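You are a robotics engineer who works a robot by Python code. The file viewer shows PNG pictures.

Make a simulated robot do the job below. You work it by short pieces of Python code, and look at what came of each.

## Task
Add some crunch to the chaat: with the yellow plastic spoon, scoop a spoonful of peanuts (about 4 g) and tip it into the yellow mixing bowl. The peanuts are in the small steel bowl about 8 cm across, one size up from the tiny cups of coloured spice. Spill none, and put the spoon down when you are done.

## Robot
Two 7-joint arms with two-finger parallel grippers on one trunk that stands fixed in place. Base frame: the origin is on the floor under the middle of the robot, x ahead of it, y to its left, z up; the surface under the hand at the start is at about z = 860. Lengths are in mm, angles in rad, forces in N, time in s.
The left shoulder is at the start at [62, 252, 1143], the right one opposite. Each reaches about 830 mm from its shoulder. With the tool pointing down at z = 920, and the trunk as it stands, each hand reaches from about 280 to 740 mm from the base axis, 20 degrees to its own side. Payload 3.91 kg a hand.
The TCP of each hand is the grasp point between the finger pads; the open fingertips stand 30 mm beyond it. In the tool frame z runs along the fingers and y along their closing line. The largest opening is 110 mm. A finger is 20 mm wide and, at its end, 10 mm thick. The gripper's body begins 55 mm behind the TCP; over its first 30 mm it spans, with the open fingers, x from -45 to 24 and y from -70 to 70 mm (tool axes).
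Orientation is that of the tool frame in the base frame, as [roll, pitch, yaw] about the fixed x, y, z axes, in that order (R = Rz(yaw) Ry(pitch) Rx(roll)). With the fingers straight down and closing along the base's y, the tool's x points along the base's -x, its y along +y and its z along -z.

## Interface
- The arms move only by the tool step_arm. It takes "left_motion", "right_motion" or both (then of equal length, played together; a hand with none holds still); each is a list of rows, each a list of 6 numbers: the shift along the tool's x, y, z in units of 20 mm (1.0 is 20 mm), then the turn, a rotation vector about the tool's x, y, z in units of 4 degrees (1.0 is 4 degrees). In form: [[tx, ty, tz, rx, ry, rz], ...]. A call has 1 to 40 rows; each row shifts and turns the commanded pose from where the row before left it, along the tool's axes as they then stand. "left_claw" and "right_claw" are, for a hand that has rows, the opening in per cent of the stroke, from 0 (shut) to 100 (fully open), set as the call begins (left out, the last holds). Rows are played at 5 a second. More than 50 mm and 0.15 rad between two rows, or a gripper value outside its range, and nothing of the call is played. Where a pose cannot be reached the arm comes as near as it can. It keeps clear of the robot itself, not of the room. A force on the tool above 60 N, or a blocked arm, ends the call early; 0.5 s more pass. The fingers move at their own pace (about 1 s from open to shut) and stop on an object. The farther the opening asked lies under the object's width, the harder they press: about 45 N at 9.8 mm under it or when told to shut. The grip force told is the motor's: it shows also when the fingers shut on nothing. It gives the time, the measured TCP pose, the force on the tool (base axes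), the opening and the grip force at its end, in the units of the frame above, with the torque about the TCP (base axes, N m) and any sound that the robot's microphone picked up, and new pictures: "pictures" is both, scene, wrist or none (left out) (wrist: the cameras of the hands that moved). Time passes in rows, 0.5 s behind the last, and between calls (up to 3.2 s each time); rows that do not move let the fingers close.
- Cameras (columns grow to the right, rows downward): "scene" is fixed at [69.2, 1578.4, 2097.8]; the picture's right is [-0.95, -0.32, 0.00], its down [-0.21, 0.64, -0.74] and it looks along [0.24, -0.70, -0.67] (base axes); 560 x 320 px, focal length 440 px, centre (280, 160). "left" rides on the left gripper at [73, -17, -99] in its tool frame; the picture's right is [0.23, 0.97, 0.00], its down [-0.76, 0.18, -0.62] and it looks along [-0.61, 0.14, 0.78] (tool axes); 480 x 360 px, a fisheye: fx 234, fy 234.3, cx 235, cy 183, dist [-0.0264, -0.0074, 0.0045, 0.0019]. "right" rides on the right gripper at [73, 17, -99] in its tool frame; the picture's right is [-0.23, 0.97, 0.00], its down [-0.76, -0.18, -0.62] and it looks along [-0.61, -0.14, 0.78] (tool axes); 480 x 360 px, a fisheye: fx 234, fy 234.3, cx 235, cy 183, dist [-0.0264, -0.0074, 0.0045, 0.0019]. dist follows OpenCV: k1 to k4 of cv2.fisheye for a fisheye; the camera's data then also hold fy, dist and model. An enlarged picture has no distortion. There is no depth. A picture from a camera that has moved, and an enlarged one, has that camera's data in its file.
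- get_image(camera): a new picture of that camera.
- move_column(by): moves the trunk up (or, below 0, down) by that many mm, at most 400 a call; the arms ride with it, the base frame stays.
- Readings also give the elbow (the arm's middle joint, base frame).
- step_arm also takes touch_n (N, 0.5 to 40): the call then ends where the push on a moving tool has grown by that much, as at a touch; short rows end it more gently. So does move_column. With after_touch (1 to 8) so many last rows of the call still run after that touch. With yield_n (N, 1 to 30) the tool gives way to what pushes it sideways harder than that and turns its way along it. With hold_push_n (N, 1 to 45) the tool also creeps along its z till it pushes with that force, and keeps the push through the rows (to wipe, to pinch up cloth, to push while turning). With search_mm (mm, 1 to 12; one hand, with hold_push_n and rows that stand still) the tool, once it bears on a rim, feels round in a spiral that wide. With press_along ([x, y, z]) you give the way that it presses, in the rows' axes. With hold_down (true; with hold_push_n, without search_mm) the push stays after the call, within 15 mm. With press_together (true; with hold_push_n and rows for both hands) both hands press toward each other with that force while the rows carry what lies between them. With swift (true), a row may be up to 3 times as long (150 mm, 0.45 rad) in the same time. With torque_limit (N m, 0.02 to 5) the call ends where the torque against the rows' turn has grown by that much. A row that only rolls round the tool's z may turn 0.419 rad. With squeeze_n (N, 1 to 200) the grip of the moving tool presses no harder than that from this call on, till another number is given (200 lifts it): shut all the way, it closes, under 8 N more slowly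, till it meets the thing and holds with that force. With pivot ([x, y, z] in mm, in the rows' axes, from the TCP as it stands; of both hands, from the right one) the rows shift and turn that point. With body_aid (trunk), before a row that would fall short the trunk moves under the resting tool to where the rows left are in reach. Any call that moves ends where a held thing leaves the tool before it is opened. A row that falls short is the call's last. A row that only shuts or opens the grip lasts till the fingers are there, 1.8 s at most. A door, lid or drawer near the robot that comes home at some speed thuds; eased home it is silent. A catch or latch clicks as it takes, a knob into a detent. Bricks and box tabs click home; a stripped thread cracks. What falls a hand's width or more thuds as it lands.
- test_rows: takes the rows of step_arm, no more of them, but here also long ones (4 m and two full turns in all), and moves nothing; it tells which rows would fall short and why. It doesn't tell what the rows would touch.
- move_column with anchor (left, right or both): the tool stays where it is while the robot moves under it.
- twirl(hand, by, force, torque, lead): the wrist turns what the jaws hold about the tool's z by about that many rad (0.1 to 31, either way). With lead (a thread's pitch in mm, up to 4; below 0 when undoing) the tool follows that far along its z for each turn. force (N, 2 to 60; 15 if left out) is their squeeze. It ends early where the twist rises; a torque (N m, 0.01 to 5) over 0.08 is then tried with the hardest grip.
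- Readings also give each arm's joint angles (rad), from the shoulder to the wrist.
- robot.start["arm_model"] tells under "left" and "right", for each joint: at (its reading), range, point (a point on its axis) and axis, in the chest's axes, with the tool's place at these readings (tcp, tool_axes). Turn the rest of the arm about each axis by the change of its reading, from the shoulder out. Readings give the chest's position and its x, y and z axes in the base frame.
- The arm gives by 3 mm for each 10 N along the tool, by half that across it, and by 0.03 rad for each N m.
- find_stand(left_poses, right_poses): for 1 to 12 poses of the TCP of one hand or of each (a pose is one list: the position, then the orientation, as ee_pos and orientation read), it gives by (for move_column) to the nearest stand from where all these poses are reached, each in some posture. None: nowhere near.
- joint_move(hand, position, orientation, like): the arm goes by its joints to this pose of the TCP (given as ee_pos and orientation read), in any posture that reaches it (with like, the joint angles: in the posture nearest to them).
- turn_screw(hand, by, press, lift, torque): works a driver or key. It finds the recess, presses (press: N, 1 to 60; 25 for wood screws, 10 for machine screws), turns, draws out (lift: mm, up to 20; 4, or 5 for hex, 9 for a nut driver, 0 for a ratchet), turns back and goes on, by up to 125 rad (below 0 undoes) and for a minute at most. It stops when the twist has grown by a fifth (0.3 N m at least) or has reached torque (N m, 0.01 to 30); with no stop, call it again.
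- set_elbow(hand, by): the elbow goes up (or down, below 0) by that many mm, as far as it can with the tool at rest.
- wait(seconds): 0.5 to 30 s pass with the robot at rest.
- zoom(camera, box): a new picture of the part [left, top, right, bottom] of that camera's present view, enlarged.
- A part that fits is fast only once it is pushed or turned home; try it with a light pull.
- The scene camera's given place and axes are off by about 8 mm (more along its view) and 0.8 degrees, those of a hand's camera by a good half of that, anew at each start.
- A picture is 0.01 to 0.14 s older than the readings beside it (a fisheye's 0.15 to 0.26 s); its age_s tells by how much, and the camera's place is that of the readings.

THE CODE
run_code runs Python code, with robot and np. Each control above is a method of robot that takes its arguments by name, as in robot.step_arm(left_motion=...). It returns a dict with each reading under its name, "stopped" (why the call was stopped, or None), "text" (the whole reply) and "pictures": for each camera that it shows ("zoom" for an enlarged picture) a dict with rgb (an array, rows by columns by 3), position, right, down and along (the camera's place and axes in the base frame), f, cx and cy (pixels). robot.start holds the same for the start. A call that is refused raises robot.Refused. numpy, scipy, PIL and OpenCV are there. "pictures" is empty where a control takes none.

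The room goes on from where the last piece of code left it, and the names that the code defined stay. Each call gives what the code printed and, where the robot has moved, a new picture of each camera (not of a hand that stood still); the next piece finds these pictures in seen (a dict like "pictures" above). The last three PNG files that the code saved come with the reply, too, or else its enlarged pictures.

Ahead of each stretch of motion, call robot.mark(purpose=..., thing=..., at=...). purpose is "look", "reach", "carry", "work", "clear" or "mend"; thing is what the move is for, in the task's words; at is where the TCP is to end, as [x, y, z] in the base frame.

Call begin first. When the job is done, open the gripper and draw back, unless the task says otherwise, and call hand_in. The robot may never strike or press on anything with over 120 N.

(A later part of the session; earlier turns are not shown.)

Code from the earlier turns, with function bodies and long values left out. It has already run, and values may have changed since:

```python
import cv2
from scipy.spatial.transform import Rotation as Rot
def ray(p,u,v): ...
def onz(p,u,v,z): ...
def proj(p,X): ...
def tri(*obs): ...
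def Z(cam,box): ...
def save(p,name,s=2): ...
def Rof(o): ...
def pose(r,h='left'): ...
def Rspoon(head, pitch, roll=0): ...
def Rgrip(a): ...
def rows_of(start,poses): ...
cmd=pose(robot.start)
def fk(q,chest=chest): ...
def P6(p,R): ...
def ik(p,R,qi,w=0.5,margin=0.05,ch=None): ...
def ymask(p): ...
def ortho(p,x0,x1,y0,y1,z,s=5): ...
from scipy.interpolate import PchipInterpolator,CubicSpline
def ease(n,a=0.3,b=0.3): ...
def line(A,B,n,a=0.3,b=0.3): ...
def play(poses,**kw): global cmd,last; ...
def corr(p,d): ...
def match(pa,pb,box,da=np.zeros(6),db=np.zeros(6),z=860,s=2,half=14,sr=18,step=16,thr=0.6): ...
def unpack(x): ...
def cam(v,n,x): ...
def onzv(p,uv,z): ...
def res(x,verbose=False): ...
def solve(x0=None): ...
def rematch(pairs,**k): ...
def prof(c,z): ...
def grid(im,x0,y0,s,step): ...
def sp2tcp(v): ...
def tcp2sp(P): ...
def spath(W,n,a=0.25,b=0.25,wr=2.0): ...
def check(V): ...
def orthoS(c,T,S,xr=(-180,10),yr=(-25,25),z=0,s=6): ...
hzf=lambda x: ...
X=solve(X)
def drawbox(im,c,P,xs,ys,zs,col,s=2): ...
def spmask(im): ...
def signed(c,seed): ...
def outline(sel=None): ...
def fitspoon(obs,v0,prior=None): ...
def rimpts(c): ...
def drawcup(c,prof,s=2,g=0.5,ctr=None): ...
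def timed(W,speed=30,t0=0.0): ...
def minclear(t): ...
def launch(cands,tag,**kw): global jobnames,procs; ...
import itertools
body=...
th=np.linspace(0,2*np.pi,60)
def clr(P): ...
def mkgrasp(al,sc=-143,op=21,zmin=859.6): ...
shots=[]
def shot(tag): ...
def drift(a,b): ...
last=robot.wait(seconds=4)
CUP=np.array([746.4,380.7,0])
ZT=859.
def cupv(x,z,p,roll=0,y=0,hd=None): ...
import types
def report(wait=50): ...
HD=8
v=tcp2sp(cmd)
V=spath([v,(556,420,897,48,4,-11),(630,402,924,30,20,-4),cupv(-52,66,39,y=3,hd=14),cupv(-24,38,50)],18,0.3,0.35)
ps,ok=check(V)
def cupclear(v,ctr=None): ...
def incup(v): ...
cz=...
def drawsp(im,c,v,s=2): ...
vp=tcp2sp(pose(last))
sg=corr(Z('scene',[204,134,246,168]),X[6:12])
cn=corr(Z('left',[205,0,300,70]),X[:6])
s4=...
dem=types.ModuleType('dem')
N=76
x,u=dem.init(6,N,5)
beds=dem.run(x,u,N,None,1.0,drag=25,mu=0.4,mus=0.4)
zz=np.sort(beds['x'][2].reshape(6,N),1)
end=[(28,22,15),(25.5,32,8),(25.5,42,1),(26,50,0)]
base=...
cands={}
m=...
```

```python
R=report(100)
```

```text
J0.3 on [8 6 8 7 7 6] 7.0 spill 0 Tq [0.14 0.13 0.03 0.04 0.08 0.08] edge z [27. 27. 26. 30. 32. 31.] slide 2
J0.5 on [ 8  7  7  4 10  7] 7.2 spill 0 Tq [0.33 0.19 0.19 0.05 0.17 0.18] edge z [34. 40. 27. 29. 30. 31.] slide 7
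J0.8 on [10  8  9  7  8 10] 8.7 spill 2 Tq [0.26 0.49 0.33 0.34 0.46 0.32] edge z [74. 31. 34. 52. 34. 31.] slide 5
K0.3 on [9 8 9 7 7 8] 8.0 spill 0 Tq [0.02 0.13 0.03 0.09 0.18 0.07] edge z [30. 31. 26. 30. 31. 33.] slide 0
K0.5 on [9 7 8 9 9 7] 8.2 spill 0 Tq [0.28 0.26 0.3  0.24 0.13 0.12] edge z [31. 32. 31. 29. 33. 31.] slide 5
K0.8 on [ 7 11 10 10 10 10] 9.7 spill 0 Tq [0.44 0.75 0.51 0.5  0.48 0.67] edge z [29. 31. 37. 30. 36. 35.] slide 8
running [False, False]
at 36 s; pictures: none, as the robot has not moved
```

```python
WK=np.array([(-24,38,50),(-15.8,29.5,51),(-6.3,16.8,51),(3,9.3,45),(15,8,32.5),(24,8.2,27),(29.3,12,22.5),(28,22.5,15),(25.5,32.5,8),(25.5,41,2)],float)
tk=timed(WK,1);fK=PchipInterpolator(tk[:,0],WK)
def seg(s0,s1,n,a=0.1,b=0.12,dx=0,dy=0): return [cupv(w[0]+dx,w[1],w[2],y=dy) for w in fK(s0+(s1-s0)*np.minimum(ease(n,a,b),1))]
sA=tk[4,0]
V=seg(0,sA,22);V2=seg(sA,tk[-1,0],18);check(V+V2)
ps,ok=check(V);print(np.round([cupclear(v) for v in V+V2],1))
def look():
    global vp,cz,sg
    vp=tcp2sp(pose(last));print('spoon in cup',incup(vp))
    cz=corr(Z('left',[190,0,300,110]),X[:6]);sg=corr(Z('scene',[202,138,250,172]),X[6:12])
    save(drawsp(drawcup(sg,[(42.4,894.5)],s=2,g=1),sg,vp,2),'a.png',1);save(drawsp(drawcup(cz,[(42.4,894.5)],g=1),cz,vp),'b.png',1)
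if ok:
    robot.mark(purpose='work',thing='scoop peanuts with the yellow plastic spoon',at=sp2tcp(V2[-1])[0].tolist())
    r=play(ps,touch_n=5);look()
```

```text
max step 5.9 0.043 every row is in reach
max step 5.9 0.043 every row is in reach
[6.  5.6 5.2 4.9 4.6 4.2 3.8 3.4 3.2 3.2 3.6 3.8 3.7 3.7 3.7 4.2 4.4 4.3
 4.3 4.  3.6 3.5 3.4 3.5 3.6 3.3 3.7 4.2 3.8 3.8 4.  4.2 4.4 4.5 4.8 5.3
 5.9 6.5 7.1 7.3]
stopped None | pos [634.9 365.9 971.7] err [-1.22  0.51  0.98] [-0.09 -0.08  0.13]
{'stopped': None, 'time_s': 40.7, 'left_ee_pos': [634.9, 365.9, 971.7], 'left_orientation': [3.14, -0.43, 0.143], 'left_ft_force': [-1.0, -0.4, 1.5], 'left_moment': [0.03, -0.11, 0.06], 'left_width': 12.8, 'left_grip_force': 22.2, 'left_joint angles': [-0.642, 2.332, 0.834, 1.522, 1.599, -0.909, -2.307], 'left_elbow': [291.0, 478.8, 1241.7], "left joints allow a turn about the tool's z of": [0.698, -5.411], 'trunk travel left (down, up)': [-406.0, 108.0], 'chest position': [43.5, -0.1, 1153.5], 'chest axes': [[0.8979, 0.0, -0.4402], [0.0, 1.0, 0.0001], [0.4402, -0.0001, 0.8979]]}
spoon in cup [13.98  0.77  9.12  8.06 32.43 -0.12]
at 41 s; pictures: scene, left, a.png, b.png
```

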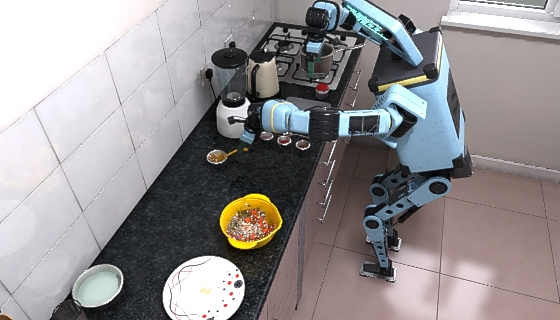

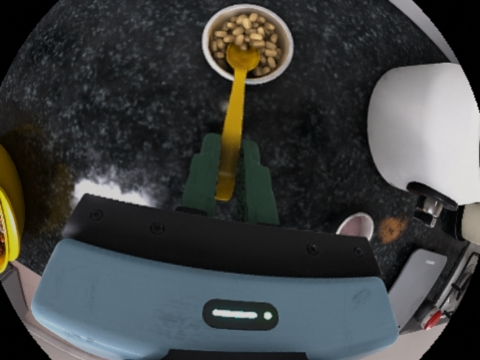

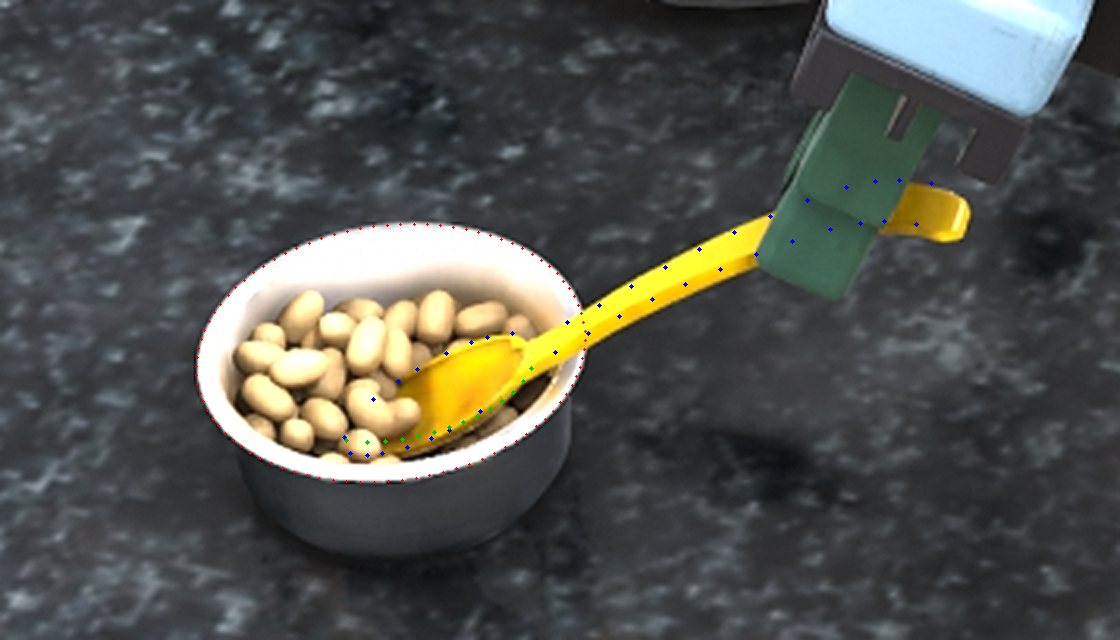

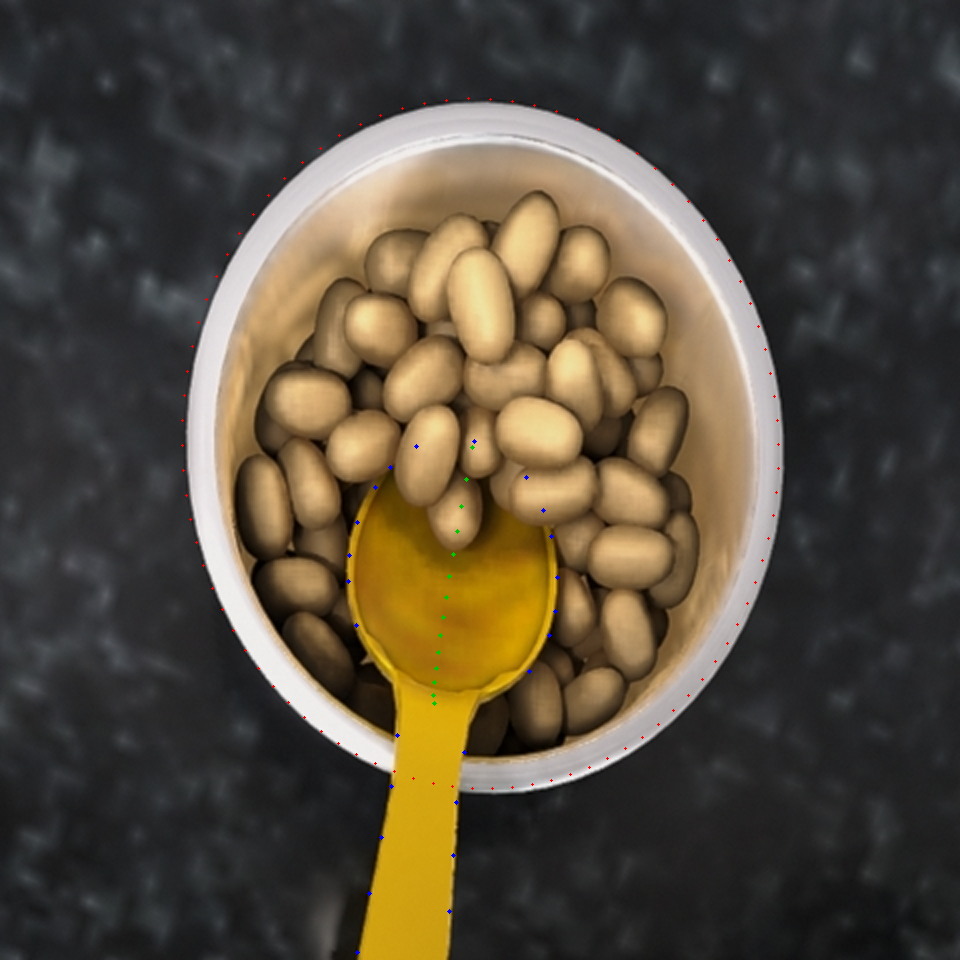

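```python
WK=np.array([(15,8,32.5),(24.5,6.6,28),(30.2,10.5,23),(29,22,15),(26.2,32,8),(25.5,39,3)],float)
tk=timed(WK,1);fK=PchipInterpolator(tk[:,0],WK)
V=seg(0,tk[-1,0],22,0.1,0.2,dy=-0.5);ps,ok=check(V);print(np.round([cupclear(v) for v in V],1))
if ok:
    r=play(ps+[ps[-1]],touch_n=5);look()
    save(Z('left',[215,25,275,85]),'c.png')
```

```text
max step 3.1 0.03 every row is in reach
[3.5 3.3 2.9 2.7 2.7 3.5 3.8 3.7 3.5 3.5 3.7 4.  4.2 4.3 4.4 4.6 4.9 5.3
 5.7 6.  6.3 6.4]
stopped None | pos [611.2 361.5 925.6] err [-1.03 -0.03 -0.46] [-0.15  0.14 -0.01]
{'stopped': None, 'time_s': 49.4, 'left_ee_pos': [611.2, 361.5, 925.6], 'left_orientation': [3.138, -0.941, 0.143], 'left_ft_force': [-0.6, -0.2, -0.6], 'left_moment': [-0.02, 0.02, 0.01], 'left_width': 12.8, 'left_grip_force': 22.3, 'left_joint angles': [-0.798, 2.145, 0.822, 1.904, 0.429, -0.824, -1.426], 'left_elbow': [257.6, 517.7, 1185.6], "left joints allow a turn about the tool's z of": [2.269, -4.712], 'trunk travel left (down, up)': [-406.0, 108.0], 'chest position': [43.7, 0.0, 1153.5], 'chest axes': [[0.8978, 0.0, -0.4403], [0.0, 1.0, 0.0], [0.4403, 0.0, 0.8978]]}
spoon in cup [24.4  -0.46 38.1   7.99  3.16 -0.13]
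at 50 s; pictures: scene, left, a.png, b.png, c.png
```

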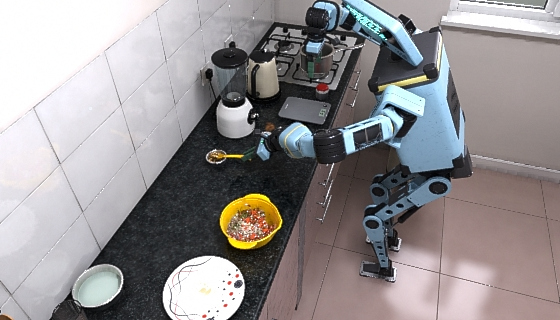

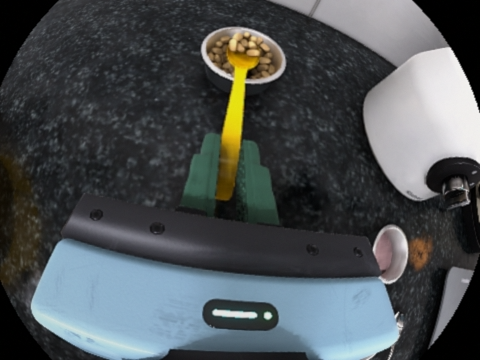

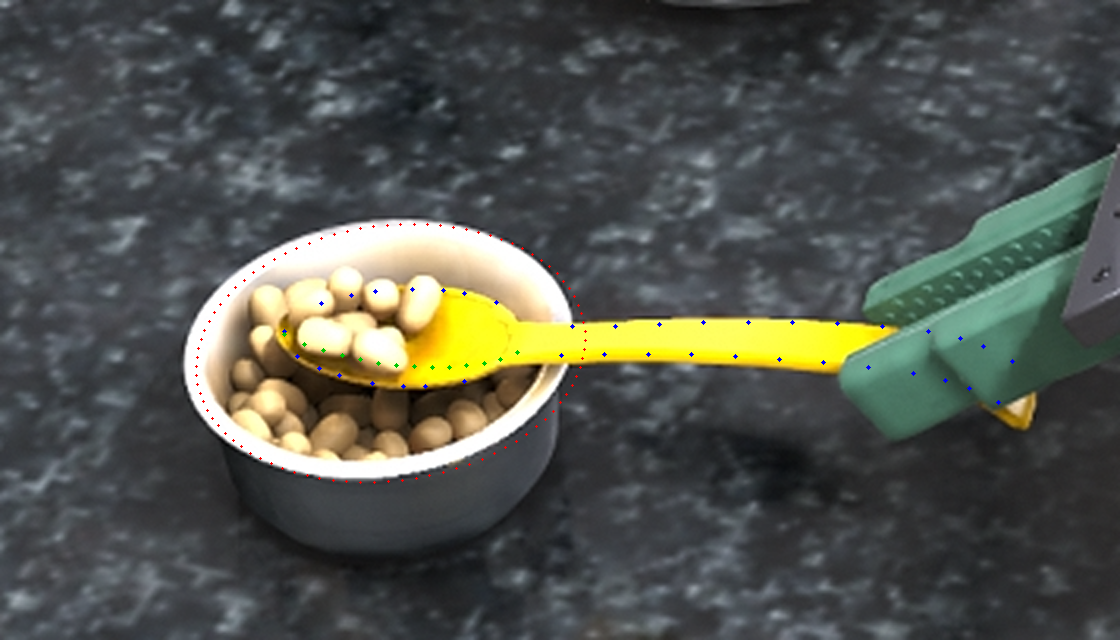

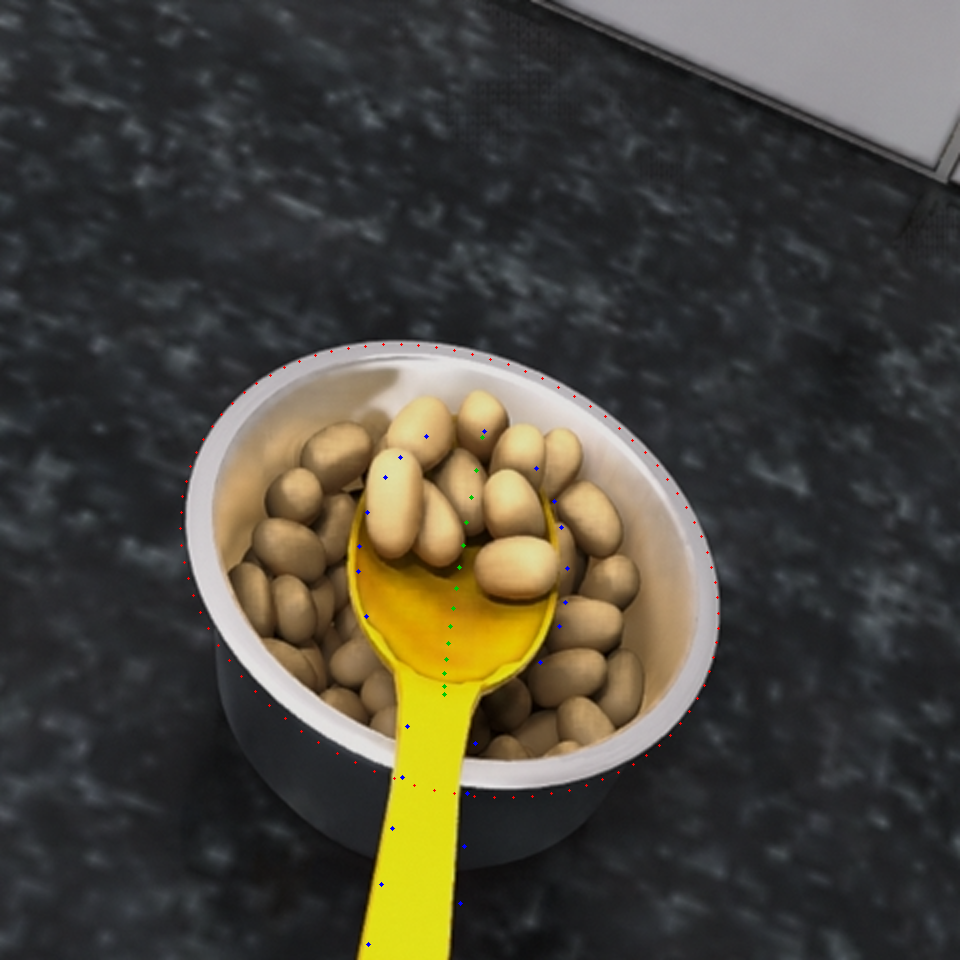

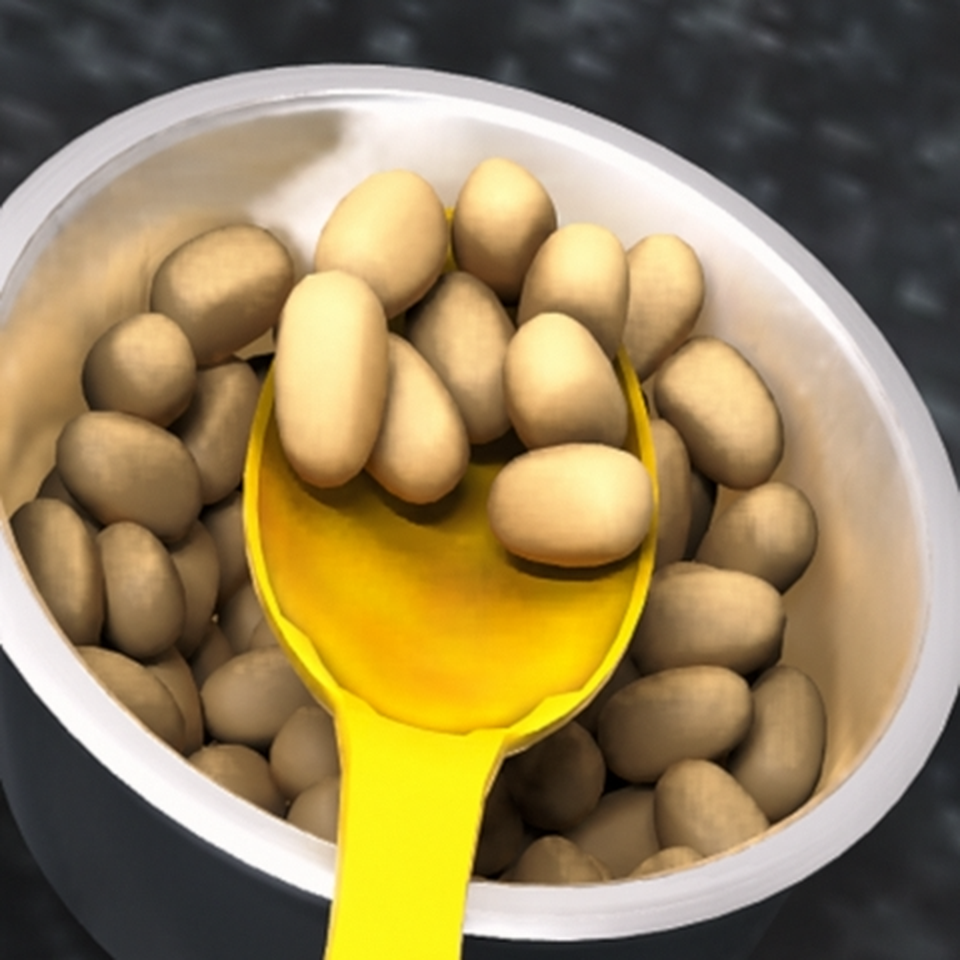

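```python
ch=corr(Z('left',[215,25,275,85]),X[:6]);sg2=corr(Z('scene',[206,148,228,162]),X[6:12])
S=Rspoon(*vp[3:])
for a_,b_ in [((380,242),(324,338)),((505,228),(309,298)),((575,290),(346,286)),((331,378),(380,348)),((462,355),(355,328)),((565,385),(381,298)),((572,503),(420,303))]:
    P,e=tri((ch,a_[0]/2,a_[1]/2),(sg,b_[0]/2,b_[1]/2));print(S.T@(P-vp[:3]),e)
save(sg2,'a.png',2)
MIX=np.array([486,684,0.])
def mixclear(v):
    # spoon, fingers and hand body against the mixing bowl's rim, ears and contents
    S=Rspoon(*v[3:]);P,R=sp2tcp(v)
    pts=np.vstack([dem.SPC[::7]@S.T+v[:3],np.array([[s,0,hzf(s)-1.5] for s in range(-170,-100,5)])@S.T+v[:3],
       np.array(list(itertools.product((-10,10),(-18,18),np.linspace(-55,30,8))))@R.T+P,body@R.T+P])
    rr=np.hypot(*(pts-MIX)[:,:2].T)
    rim=np.hypot(np.maximum(0,np.maximum(94-rr,rr-125)),np.maximum(0,pts[:,2]-938)).min()
    return round(rim),round(pts[:,2].min()-893)
def mixv(x,z,p,hd=62,roll=0):
    a=np.radians(hd);return np.r_[MIX[0]+x*np.cos(a),MIX[1]+x*np.sin(a),z,hd,p,roll]
up1=cupv(27,62,-5)
Wc=[up1,(766,392,948,9,-5,0),(700,500,966,25,-5,0),(590,640,966,47,-4,0),mixv(30,960,-2)]
Wt=[Wc[-1],mixv(27,935,12),mixv(18,915,30),mixv(6,912,48),mixv(-6,918,64)]
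Va=spath([tcp2sp(cmd),up1],8);Vc=spath(Wc,32,0.25,0.25);Vt=spath(Wt,22,0.2,0.25)
print([mixclear(v) for v in Vc[14:]]);print([mixclear(v) for v in Vt])
check(list(Va[1::2])+list(Vc[1::2])+list(Vt[1::2]));
```

```text
[-13.98  10.5    6.97] [0.7, 0.7]
[-8.37  0.7   8.03] [1.9, 1.9]
[-14.84  -4.74   8.47] [1.0, 1.0]
[-27.34  12.13   6.18] [1.1, 1.1]
[-18.15   2.71   3.36] [0.7, 0.7]
[-22.12  -5.04   5.94] [0.5, 0.5]
[-30.01  -7.24   3.14] [0.6, 0.6]
[(83, 50), (71, 50), (57, 51), (43, 51), (31, 51), (22, 52), (18, 52), (18, 53), (15, 53), (13, 53), (13, 53), (13, 53), (13, 53), (12, 53), (12, 53), (12, 53), (12, 53), (12, 53)]
[(12, 53), (13, 54), (14, 52), (16, 47), (18, 43), (21, 39), (25, 35), (28, 31), (32, 27), (35, 24), (39, 22), (44, 21), (49, 20), (54, 20), (57, 19), (61, 19), (63, 20), (66, 21), (66, 23), (66, 24), (66, 25), (66, 25)]
max step 25.6 0.137 every row is in reach
at 50 s; pictures: scene, a.png
```

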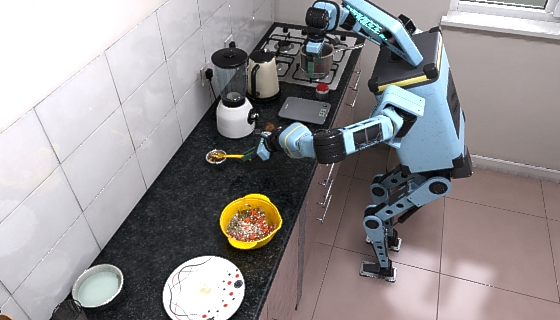

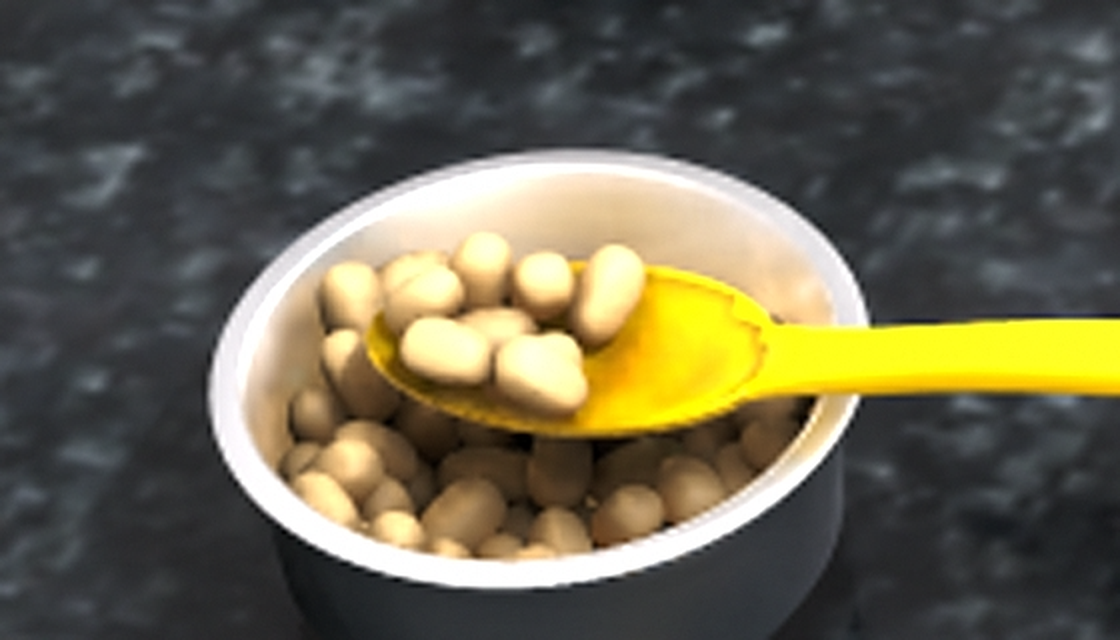

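```python
up1=cupv(28,58,-4)
Va=spath([tcp2sp(cmd),cupv(26.5,48,0),up1],9,0.35,0.35);ps,ok=check(Va);print(np.round([cupclear(v,CUP+[3,0,0]) for v in Va],1))
over=mixv(30,964,-1)
if ok:
    robot.mark(purpose='carry',thing='spoonful of peanuts to the yellow mixing bowl',at=sp2tcp(over)[0].tolist())
    r=play(ps)
    save(Z('left',[215,25,275,85]),'a.png');save(Z('scene',[200,138,240,170]),'b.png')
```

```text
max step 0.5 0.019 every row is in reach
[ 6.3  7.7  9.6 11.5 13.3 15.  16.5 17.5 17.9]
stopped None | pos [612.2 361.4 924.8] err [-0.24 -0.66 -0.43] [-0.2   0.25  0.17]
{'stopped': None, 'time_s': 51.7, 'left_ee_pos': [612.2, 361.4, 924.8], 'left_orientation': [3.136, -1.061, 0.148], 'left_ft_force': [-0.5, -0.5, 0.1], 'left_moment': [0.01, 0.0, 0.0], 'left_width': 12.8, 'left_grip_force': 22.3, 'left_joint angles': [-0.897, 2.114, 0.883, 1.927, 0.201, -0.88, -1.307], 'left_elbow': [251.9, 524.0, 1166.1], "left joints allow a turn about the tool's z of": [2.443, -4.538], 'trunk travel left (down, up)': [-406.0, 108.0], 'chest position': [43.2, 0.0, 1154.6], 'chest axes': [[0.8988, 0.0, -0.4383], [0.0, 1.0, 0.0], [0.4383, 0.0, 0.8988]]}
at 52 s; pictures: scene, left, a.png, b.png
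```

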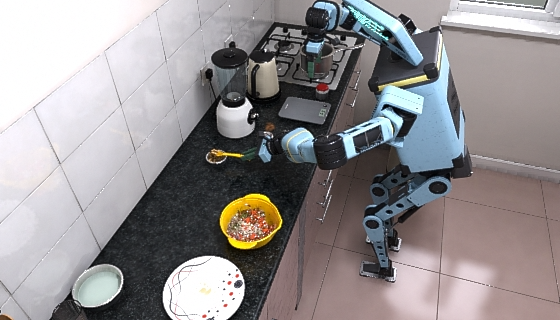

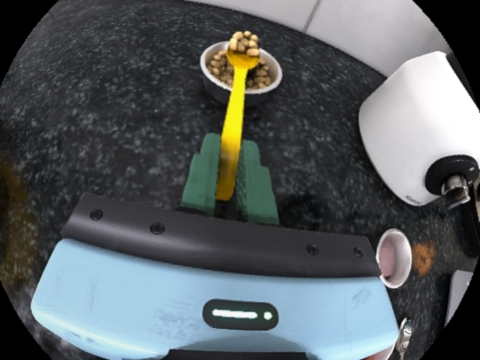

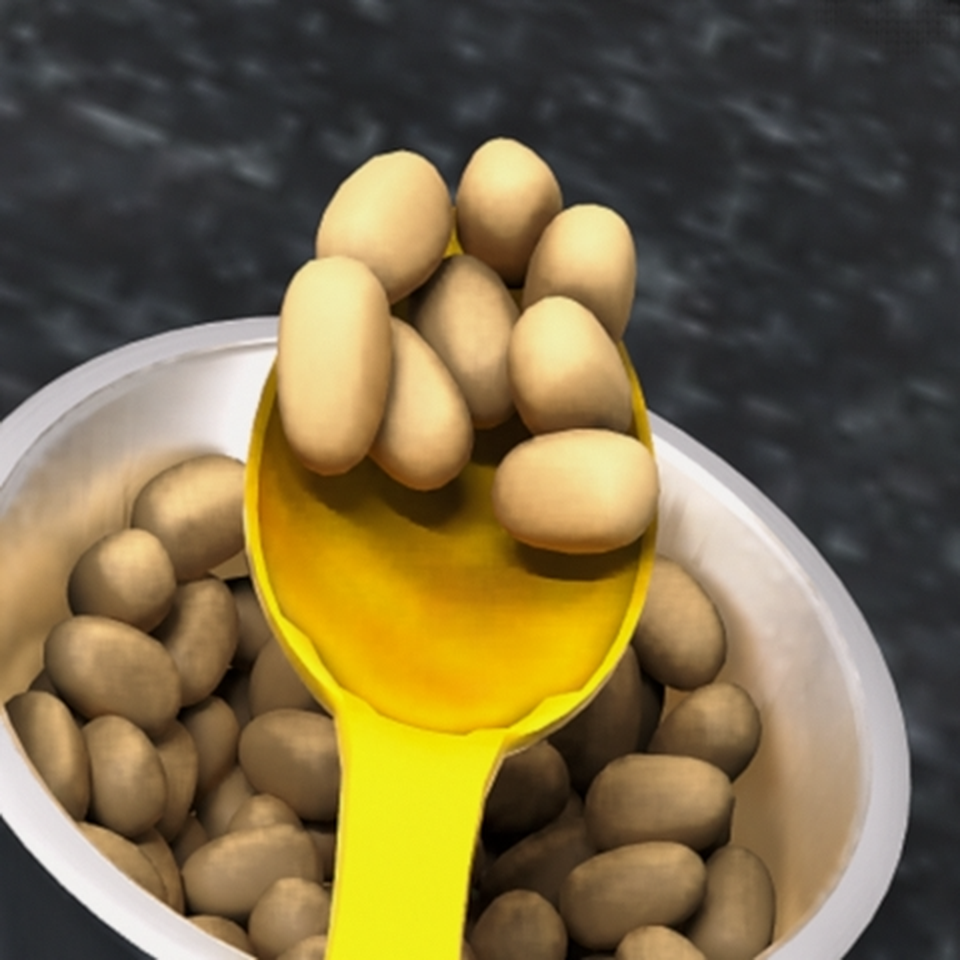

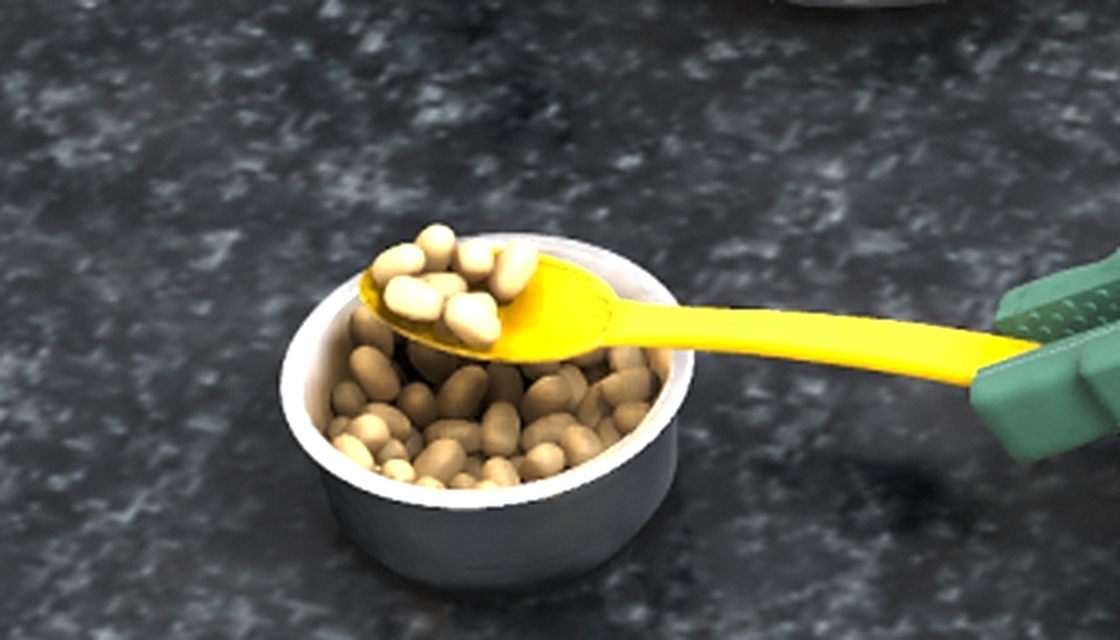

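```python
A=tcp2sp(cmd)
ctrl=np.array([A,(770,392,975,10,-5,0),(640,590,975,38,-5,0),over])
ss=ease(34,0.3,0.3)[:,None]
Vc=(1-ss)**3*ctrl[0]+3*ss*(1-ss)**2*ctrl[1]+3*ss**2*(1-ss)*ctrl[2]+ss**3*ctrl[3]
ps,ok=check(Vc);mc=[mixclear(v)[0] for v in Vc];print(mc,min(clr(P) for P in ps),min(cupclear(v,CUP+[3,0,0]) for v in Vc))
print('max acc mm/s2',np.linalg.norm(np.diff(np.vstack([A,A,Vc,Vc[-1]])[:,:3],2,axis=0),axis=1).max()*25)
if ok and min(mc)>=12:
    r=play(ps+[ps[-1]]);print(tcp2sp(pose(r)))
    save(Z('left',[205,15,285,95]),'a.png');save(Z('scene',[195,140,315,255]),'b.png')
```

```text
max step 13.8 0.048 every row is in reach
[152, 152, 152, 151, 151, 149, 147, 145, 142, 138, 134, 130, 126, 122, 118, 114, 110, 100, 88, 71, 54, 39, 27, 22, 22, 22, 19, 19, 19, 19, 18, 18, 18, 18] 79.6370253890386 18.392838403438713
max acc mm/s2 79.6483761612578
stopped None | pos [423.7 567.5 980.8] err [0.12 0.49 0.04] [-0.   -0.06 -0.23]
{'stopped': None, 'time_s': 58.8, 'left_ee_pos': [423.7, 567.5, 980.8], 'left_orientation': [3.14, -1.014, 1.08], 'left_ft_force': [-0.3, -0.6, 0.4], 'left_moment': [0.01, 0.03, 0.02], 'left_width': 12.8, 'left_grip_force': 22.4, 'left_joint angles': [-0.576, 1.562, 0.819, 2.222, 0.443, -1.62, -1.344], 'left_elbow': [90.2, 586.1, 1137.0], "left joints allow a turn about the tool's z of": [1.571, -4.363], 'trunk travel left (down, up)': [-406.0, 108.0], 'chest position': [45.1, 0.1, 1151.5], 'chest axes': [[0.8978, 0.0, -0.4405], [0.0, 1.0, 0.0], [0.4405, 0.0, 0.8978]]}
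[500.79 710.67 964.11  61.77  -1.03  -0.05]
at 59 s; pictures: scene, left, a.png, b.png
```

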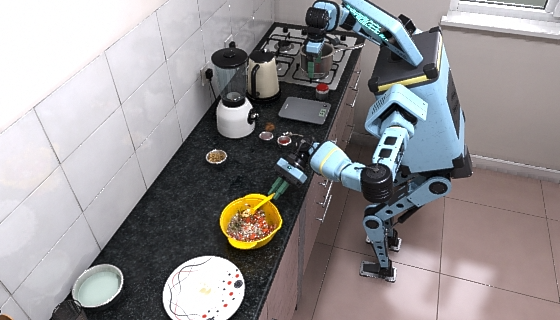

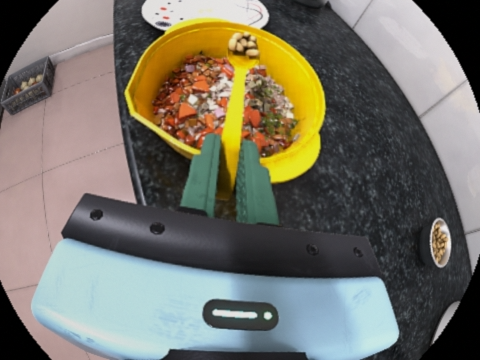

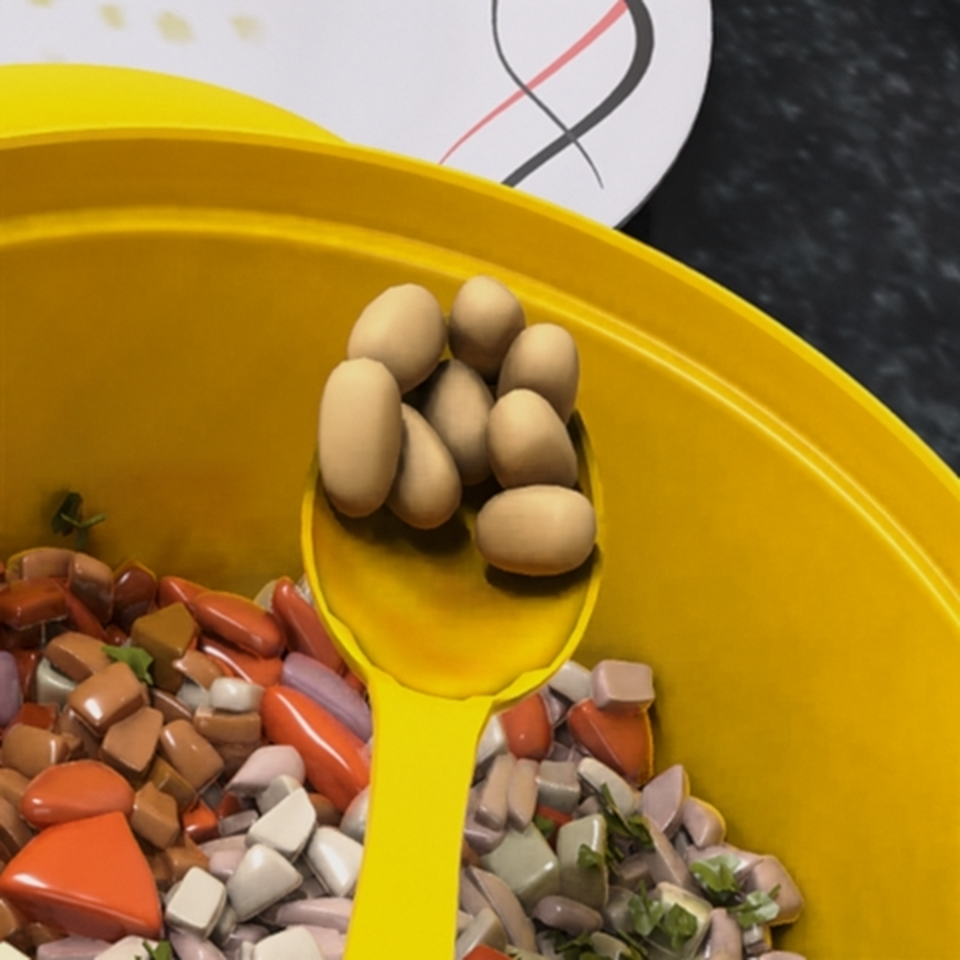

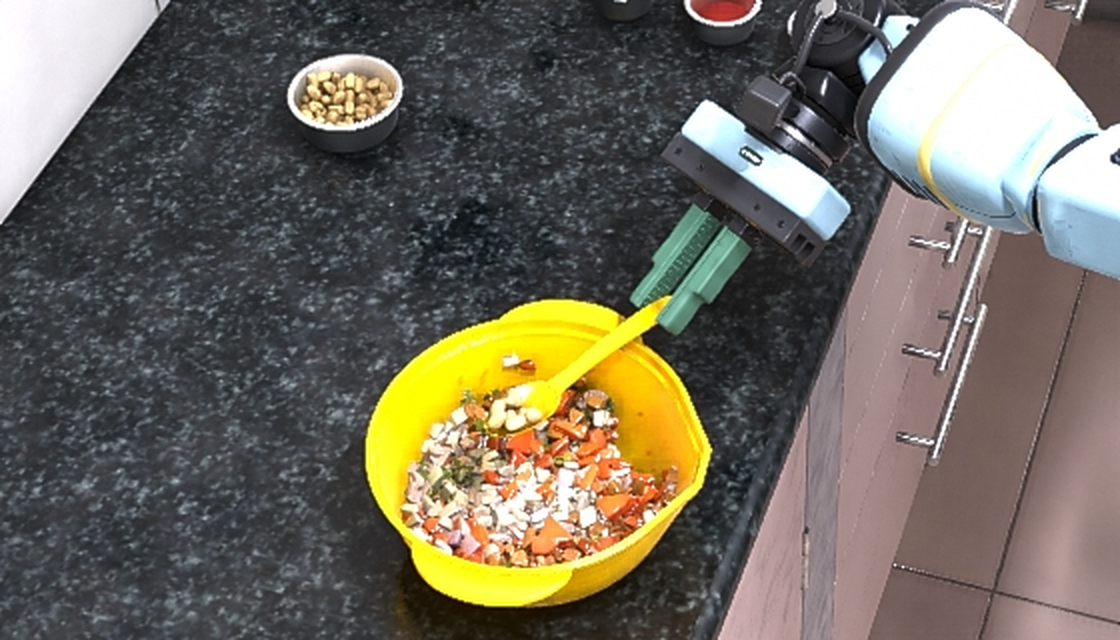

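```python
before=Z('scene',[215,190,290,252])
Wt=[tcp2sp(cmd),mixv(27,937,12),mixv(18,915,30),mixv(6,912,47),mixv(-6,917,62)]
Vt=spath(Wt,18,0.2,0.3);ps,ok=check(Vt);print([mixclear(v) for v in Vt])
if ok:
    robot.mark(purpose='work',thing='tip the peanuts into the yellow mixing bowl',at=ps[-1][0].tolist())
    r=play(ps+[ps[-1]]);print(tcp2sp(pose(r)))
    save(Z('left',[180,0,310,110]),'a.png');save(np.vstack([before['rgb'],Z('scene',[215,190,290,252])['rgb']]),'b.png',2)
```

```text
max step 10.9 0.085 every row is in reach
[(18, 60), (18, 57), (19, 52), (21, 46), (24, 41), (27, 35), (30, 30), (35, 25), (39, 22), (44, 21), (50, 20), (55, 19), (59, 19), (63, 20), (65, 21), (65, 23), (65, 24), (65, 24)]
stopped None | pos [ 455.5  628.5 1070.1] err [0.12 1.7  0.61] [-0.01  0.46 -0.06]
{'stopped': None, 'time_s': 62.7, 'left_ee_pos': [455.5, 628.5, 1070.1], 'left_orientation': [-3.134, 0.09, 1.082], 'left_ft_force': [0.9, -0.6, -1.0], 'left_moment': [0.01, 0.0, -0.02], 'left_width': 12.8, 'left_grip_force': 22.4, 'left_joint angles': [-0.518, 1.869, 1.108, 1.138, 1.744, -1.801, -2.211], 'left_elbow': [171.9, 564.7, 1203.8], "left joints allow a turn about the tool's z of": [0.698, -5.236], 'trunk travel left (down, up)': [-406.0, 108.0], 'chest position': [44.0, -0.5, 1153.0], 'chest axes': [[0.8982, 0.0001, -0.4395], [-0.0001, 1.0, 0.0001], [0.4395, 0.0, 0.8982]]}
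[482.13 680.35 917.38  62.71  62.22   0.86]
at 63 s; pictures: scene, left, a.png, b.png
```

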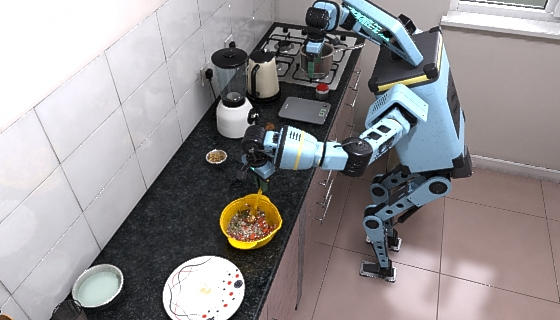

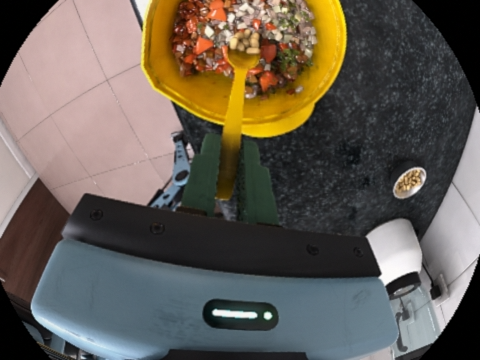

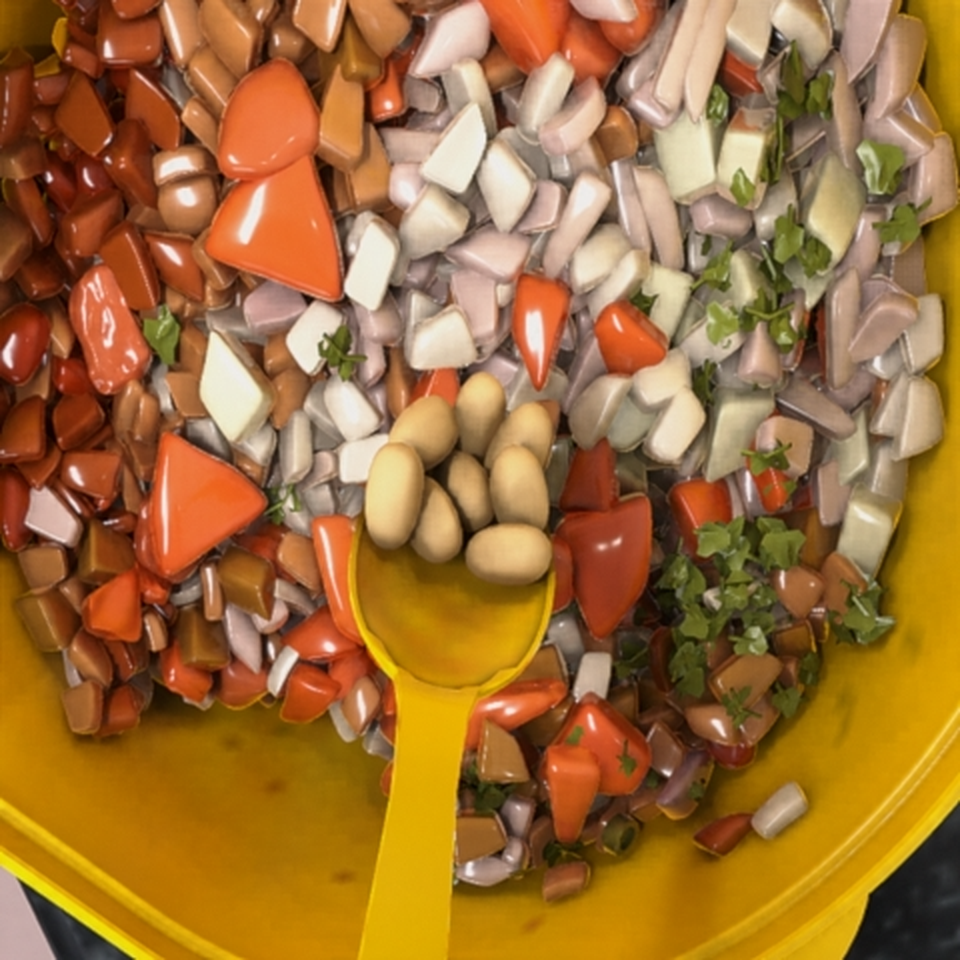

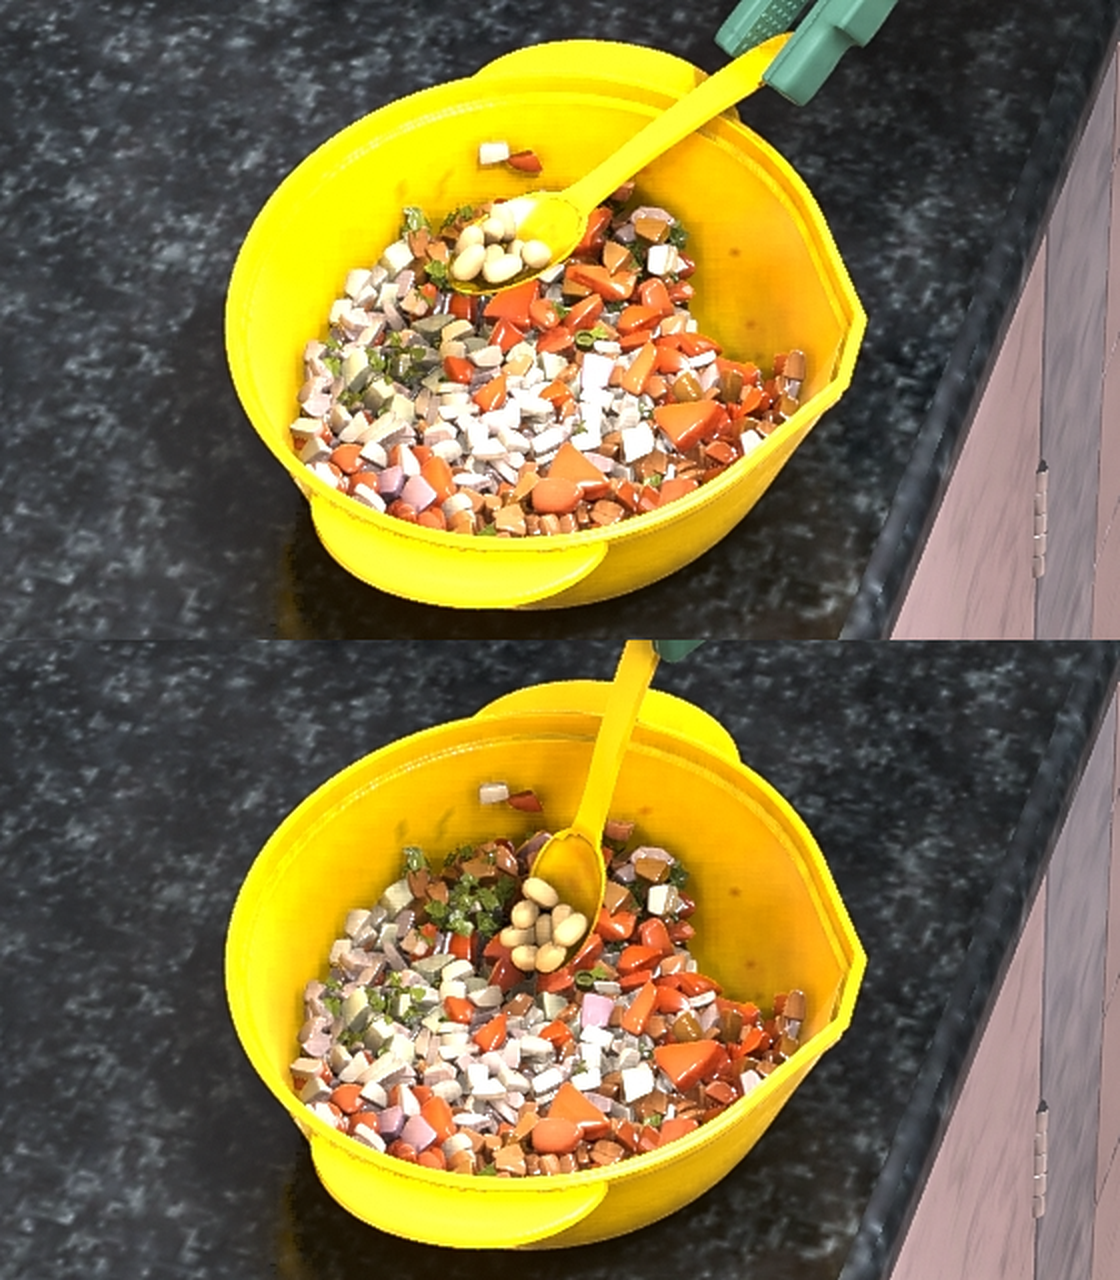

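```python
A=tcp2sp(cmd);SA=Rspoon(*A[3:]);sh=np.array([62.4,252.7,1143])
C_=[]
for hd in range(10,131,6):
    for p in range(54,89,4):
        for ro in range(-110,111,8):
            S=Rspoon(hd,p,ro);tilt=np.degrees(np.arccos(S[2,2]))
            if tilt<88:continue
            v=np.r_[mixv(-18,915,0)[:3],hd,p,ro];P,R=sp2tcp(v);dw=np.linalg.norm(P-190*R[:,2]-sh)
            if dw<605:C_.append((np.degrees(Rot.from_matrix(SA.T@S).magnitude()),tilt,dw,v))
C_.sort(key=lambda c:c[0]);good=[]
def sline(a,b,n,ea=0.3,eb=0.3):
    Sa,Sb=Rspoon(*a[3:]),Rspoon(*b[3:]);rv=Rot.from_matrix(Sa.T@Sb).as_rotvec()
    return [np.r_[a[:3]+s*(b[:3]-a[:3]),Rot.from_matrix(Sa@Rot.from_rotvec(s*rv).as_matrix()).as_euler('ZYX',degrees=True)] for s in ease(n,ea,eb)]
for c in C_[:400:8]:
    t=robot.test_rows(left_motion=rows_of(cmd,[sp2tcp(v) for v in sline(A,c[3],5)]))['text']
    print(np.round(c[:3]),c[3][3:],t[:90])
    if 'every row' in t:good.append(c)
    if len(good)>=8:break
```

```text
[ 43.  89. 601.] [ 10.  70. -86.] every row is in reach
[ 51.  91. 590.] [ 10.  70. -94.] every row is in reach
[ 54.  92. 552.] [ 10.  58. -94.] every row is in reach
[ 57.  89. 590.] [ 28.  78. -86.] every row is in reach
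[ 59.  91. 590.] [ 22.  78. -94.] every row is in reach
[ 61.  96. 542.] [  10.   58. -102.] every row is in reach
[ 62.  89. 596.] [ 34.  82. -86.] every row is in reach
[ 64.  91. 556.] [ 28.  74. -94.] every row is in reach
at 63 s; pictures: scene
```

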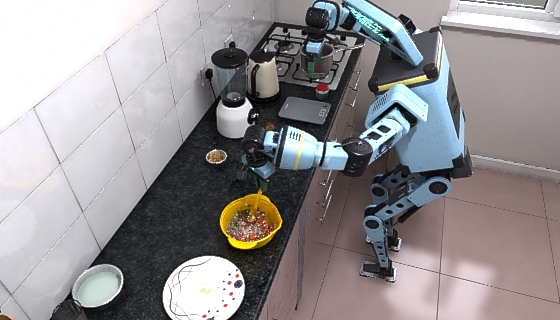

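```python
B=np.r_[mixv(-18,915,0)[:3],10,70,-90]
Vt=sline(A,B,11,0.25,0.3);ps,ok=check(Vt);print([mixclear(v) for v in Vt])
if ok:
    robot.mark(purpose='work',thing='tip the peanuts into the yellow mixing bowl',at=ps[-1][0].tolist())
    r=play(ps+[ps[-1]]*2);print(tcp2sp(pose(r)))
    save(Z('left',[180,0,310,110]),'a.png');save(Z('scene',[215,190,290,252]),'b.png',2)
```

```text
max step 7.5 0.093 every row is in reach
[(65, 24), (64, 24), (64, 24), (63, 24), (62, 24), (60, 23), (59, 23), (58, 23), (56, 23), (55, 23), (55, 23)]
stopped None | pos [ 419.2  678.7 1067.4] err [-0.11  0.96 -0.03] [0.02 0.19 0.14]
{'stopped': None, 'time_s': 65.6, 'left_ee_pos': [419.2, 678.7, 1067.4], 'left_orientation': [2.737, 0.536, 1.532], 'left_ft_force': [0.7, 0.3, 0.6], 'left_mean force': [-0.02, -0.2, -0.15], 'left_moment': [0.01, -0.02, -0.02], 'left_width': 12.8, 'left_grip_force': 22.6, 'left_joint angles': [-0.513, 1.637, 1.171, 0.953, 2.143, -1.662, -1.969], 'left_elbow': [111.9, 583.0, 1164.4], "left joints allow a turn about the tool's z of": [1.047, -4.887], 'trunk travel left (down, up)': [-406.0, 108.0], 'chest position': [43.9, -0.5, 1153.0], 'chest axes': [[0.8983, 0.0001, -0.4394], [0.0, 1.0, 0.0001], [0.4394, -0.0001, 0.8983]]}
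[476.95 669.26 914.77  10.29  70.19 -89.84]
at 66 s; pictures: scene, left, a.png, b.png
```

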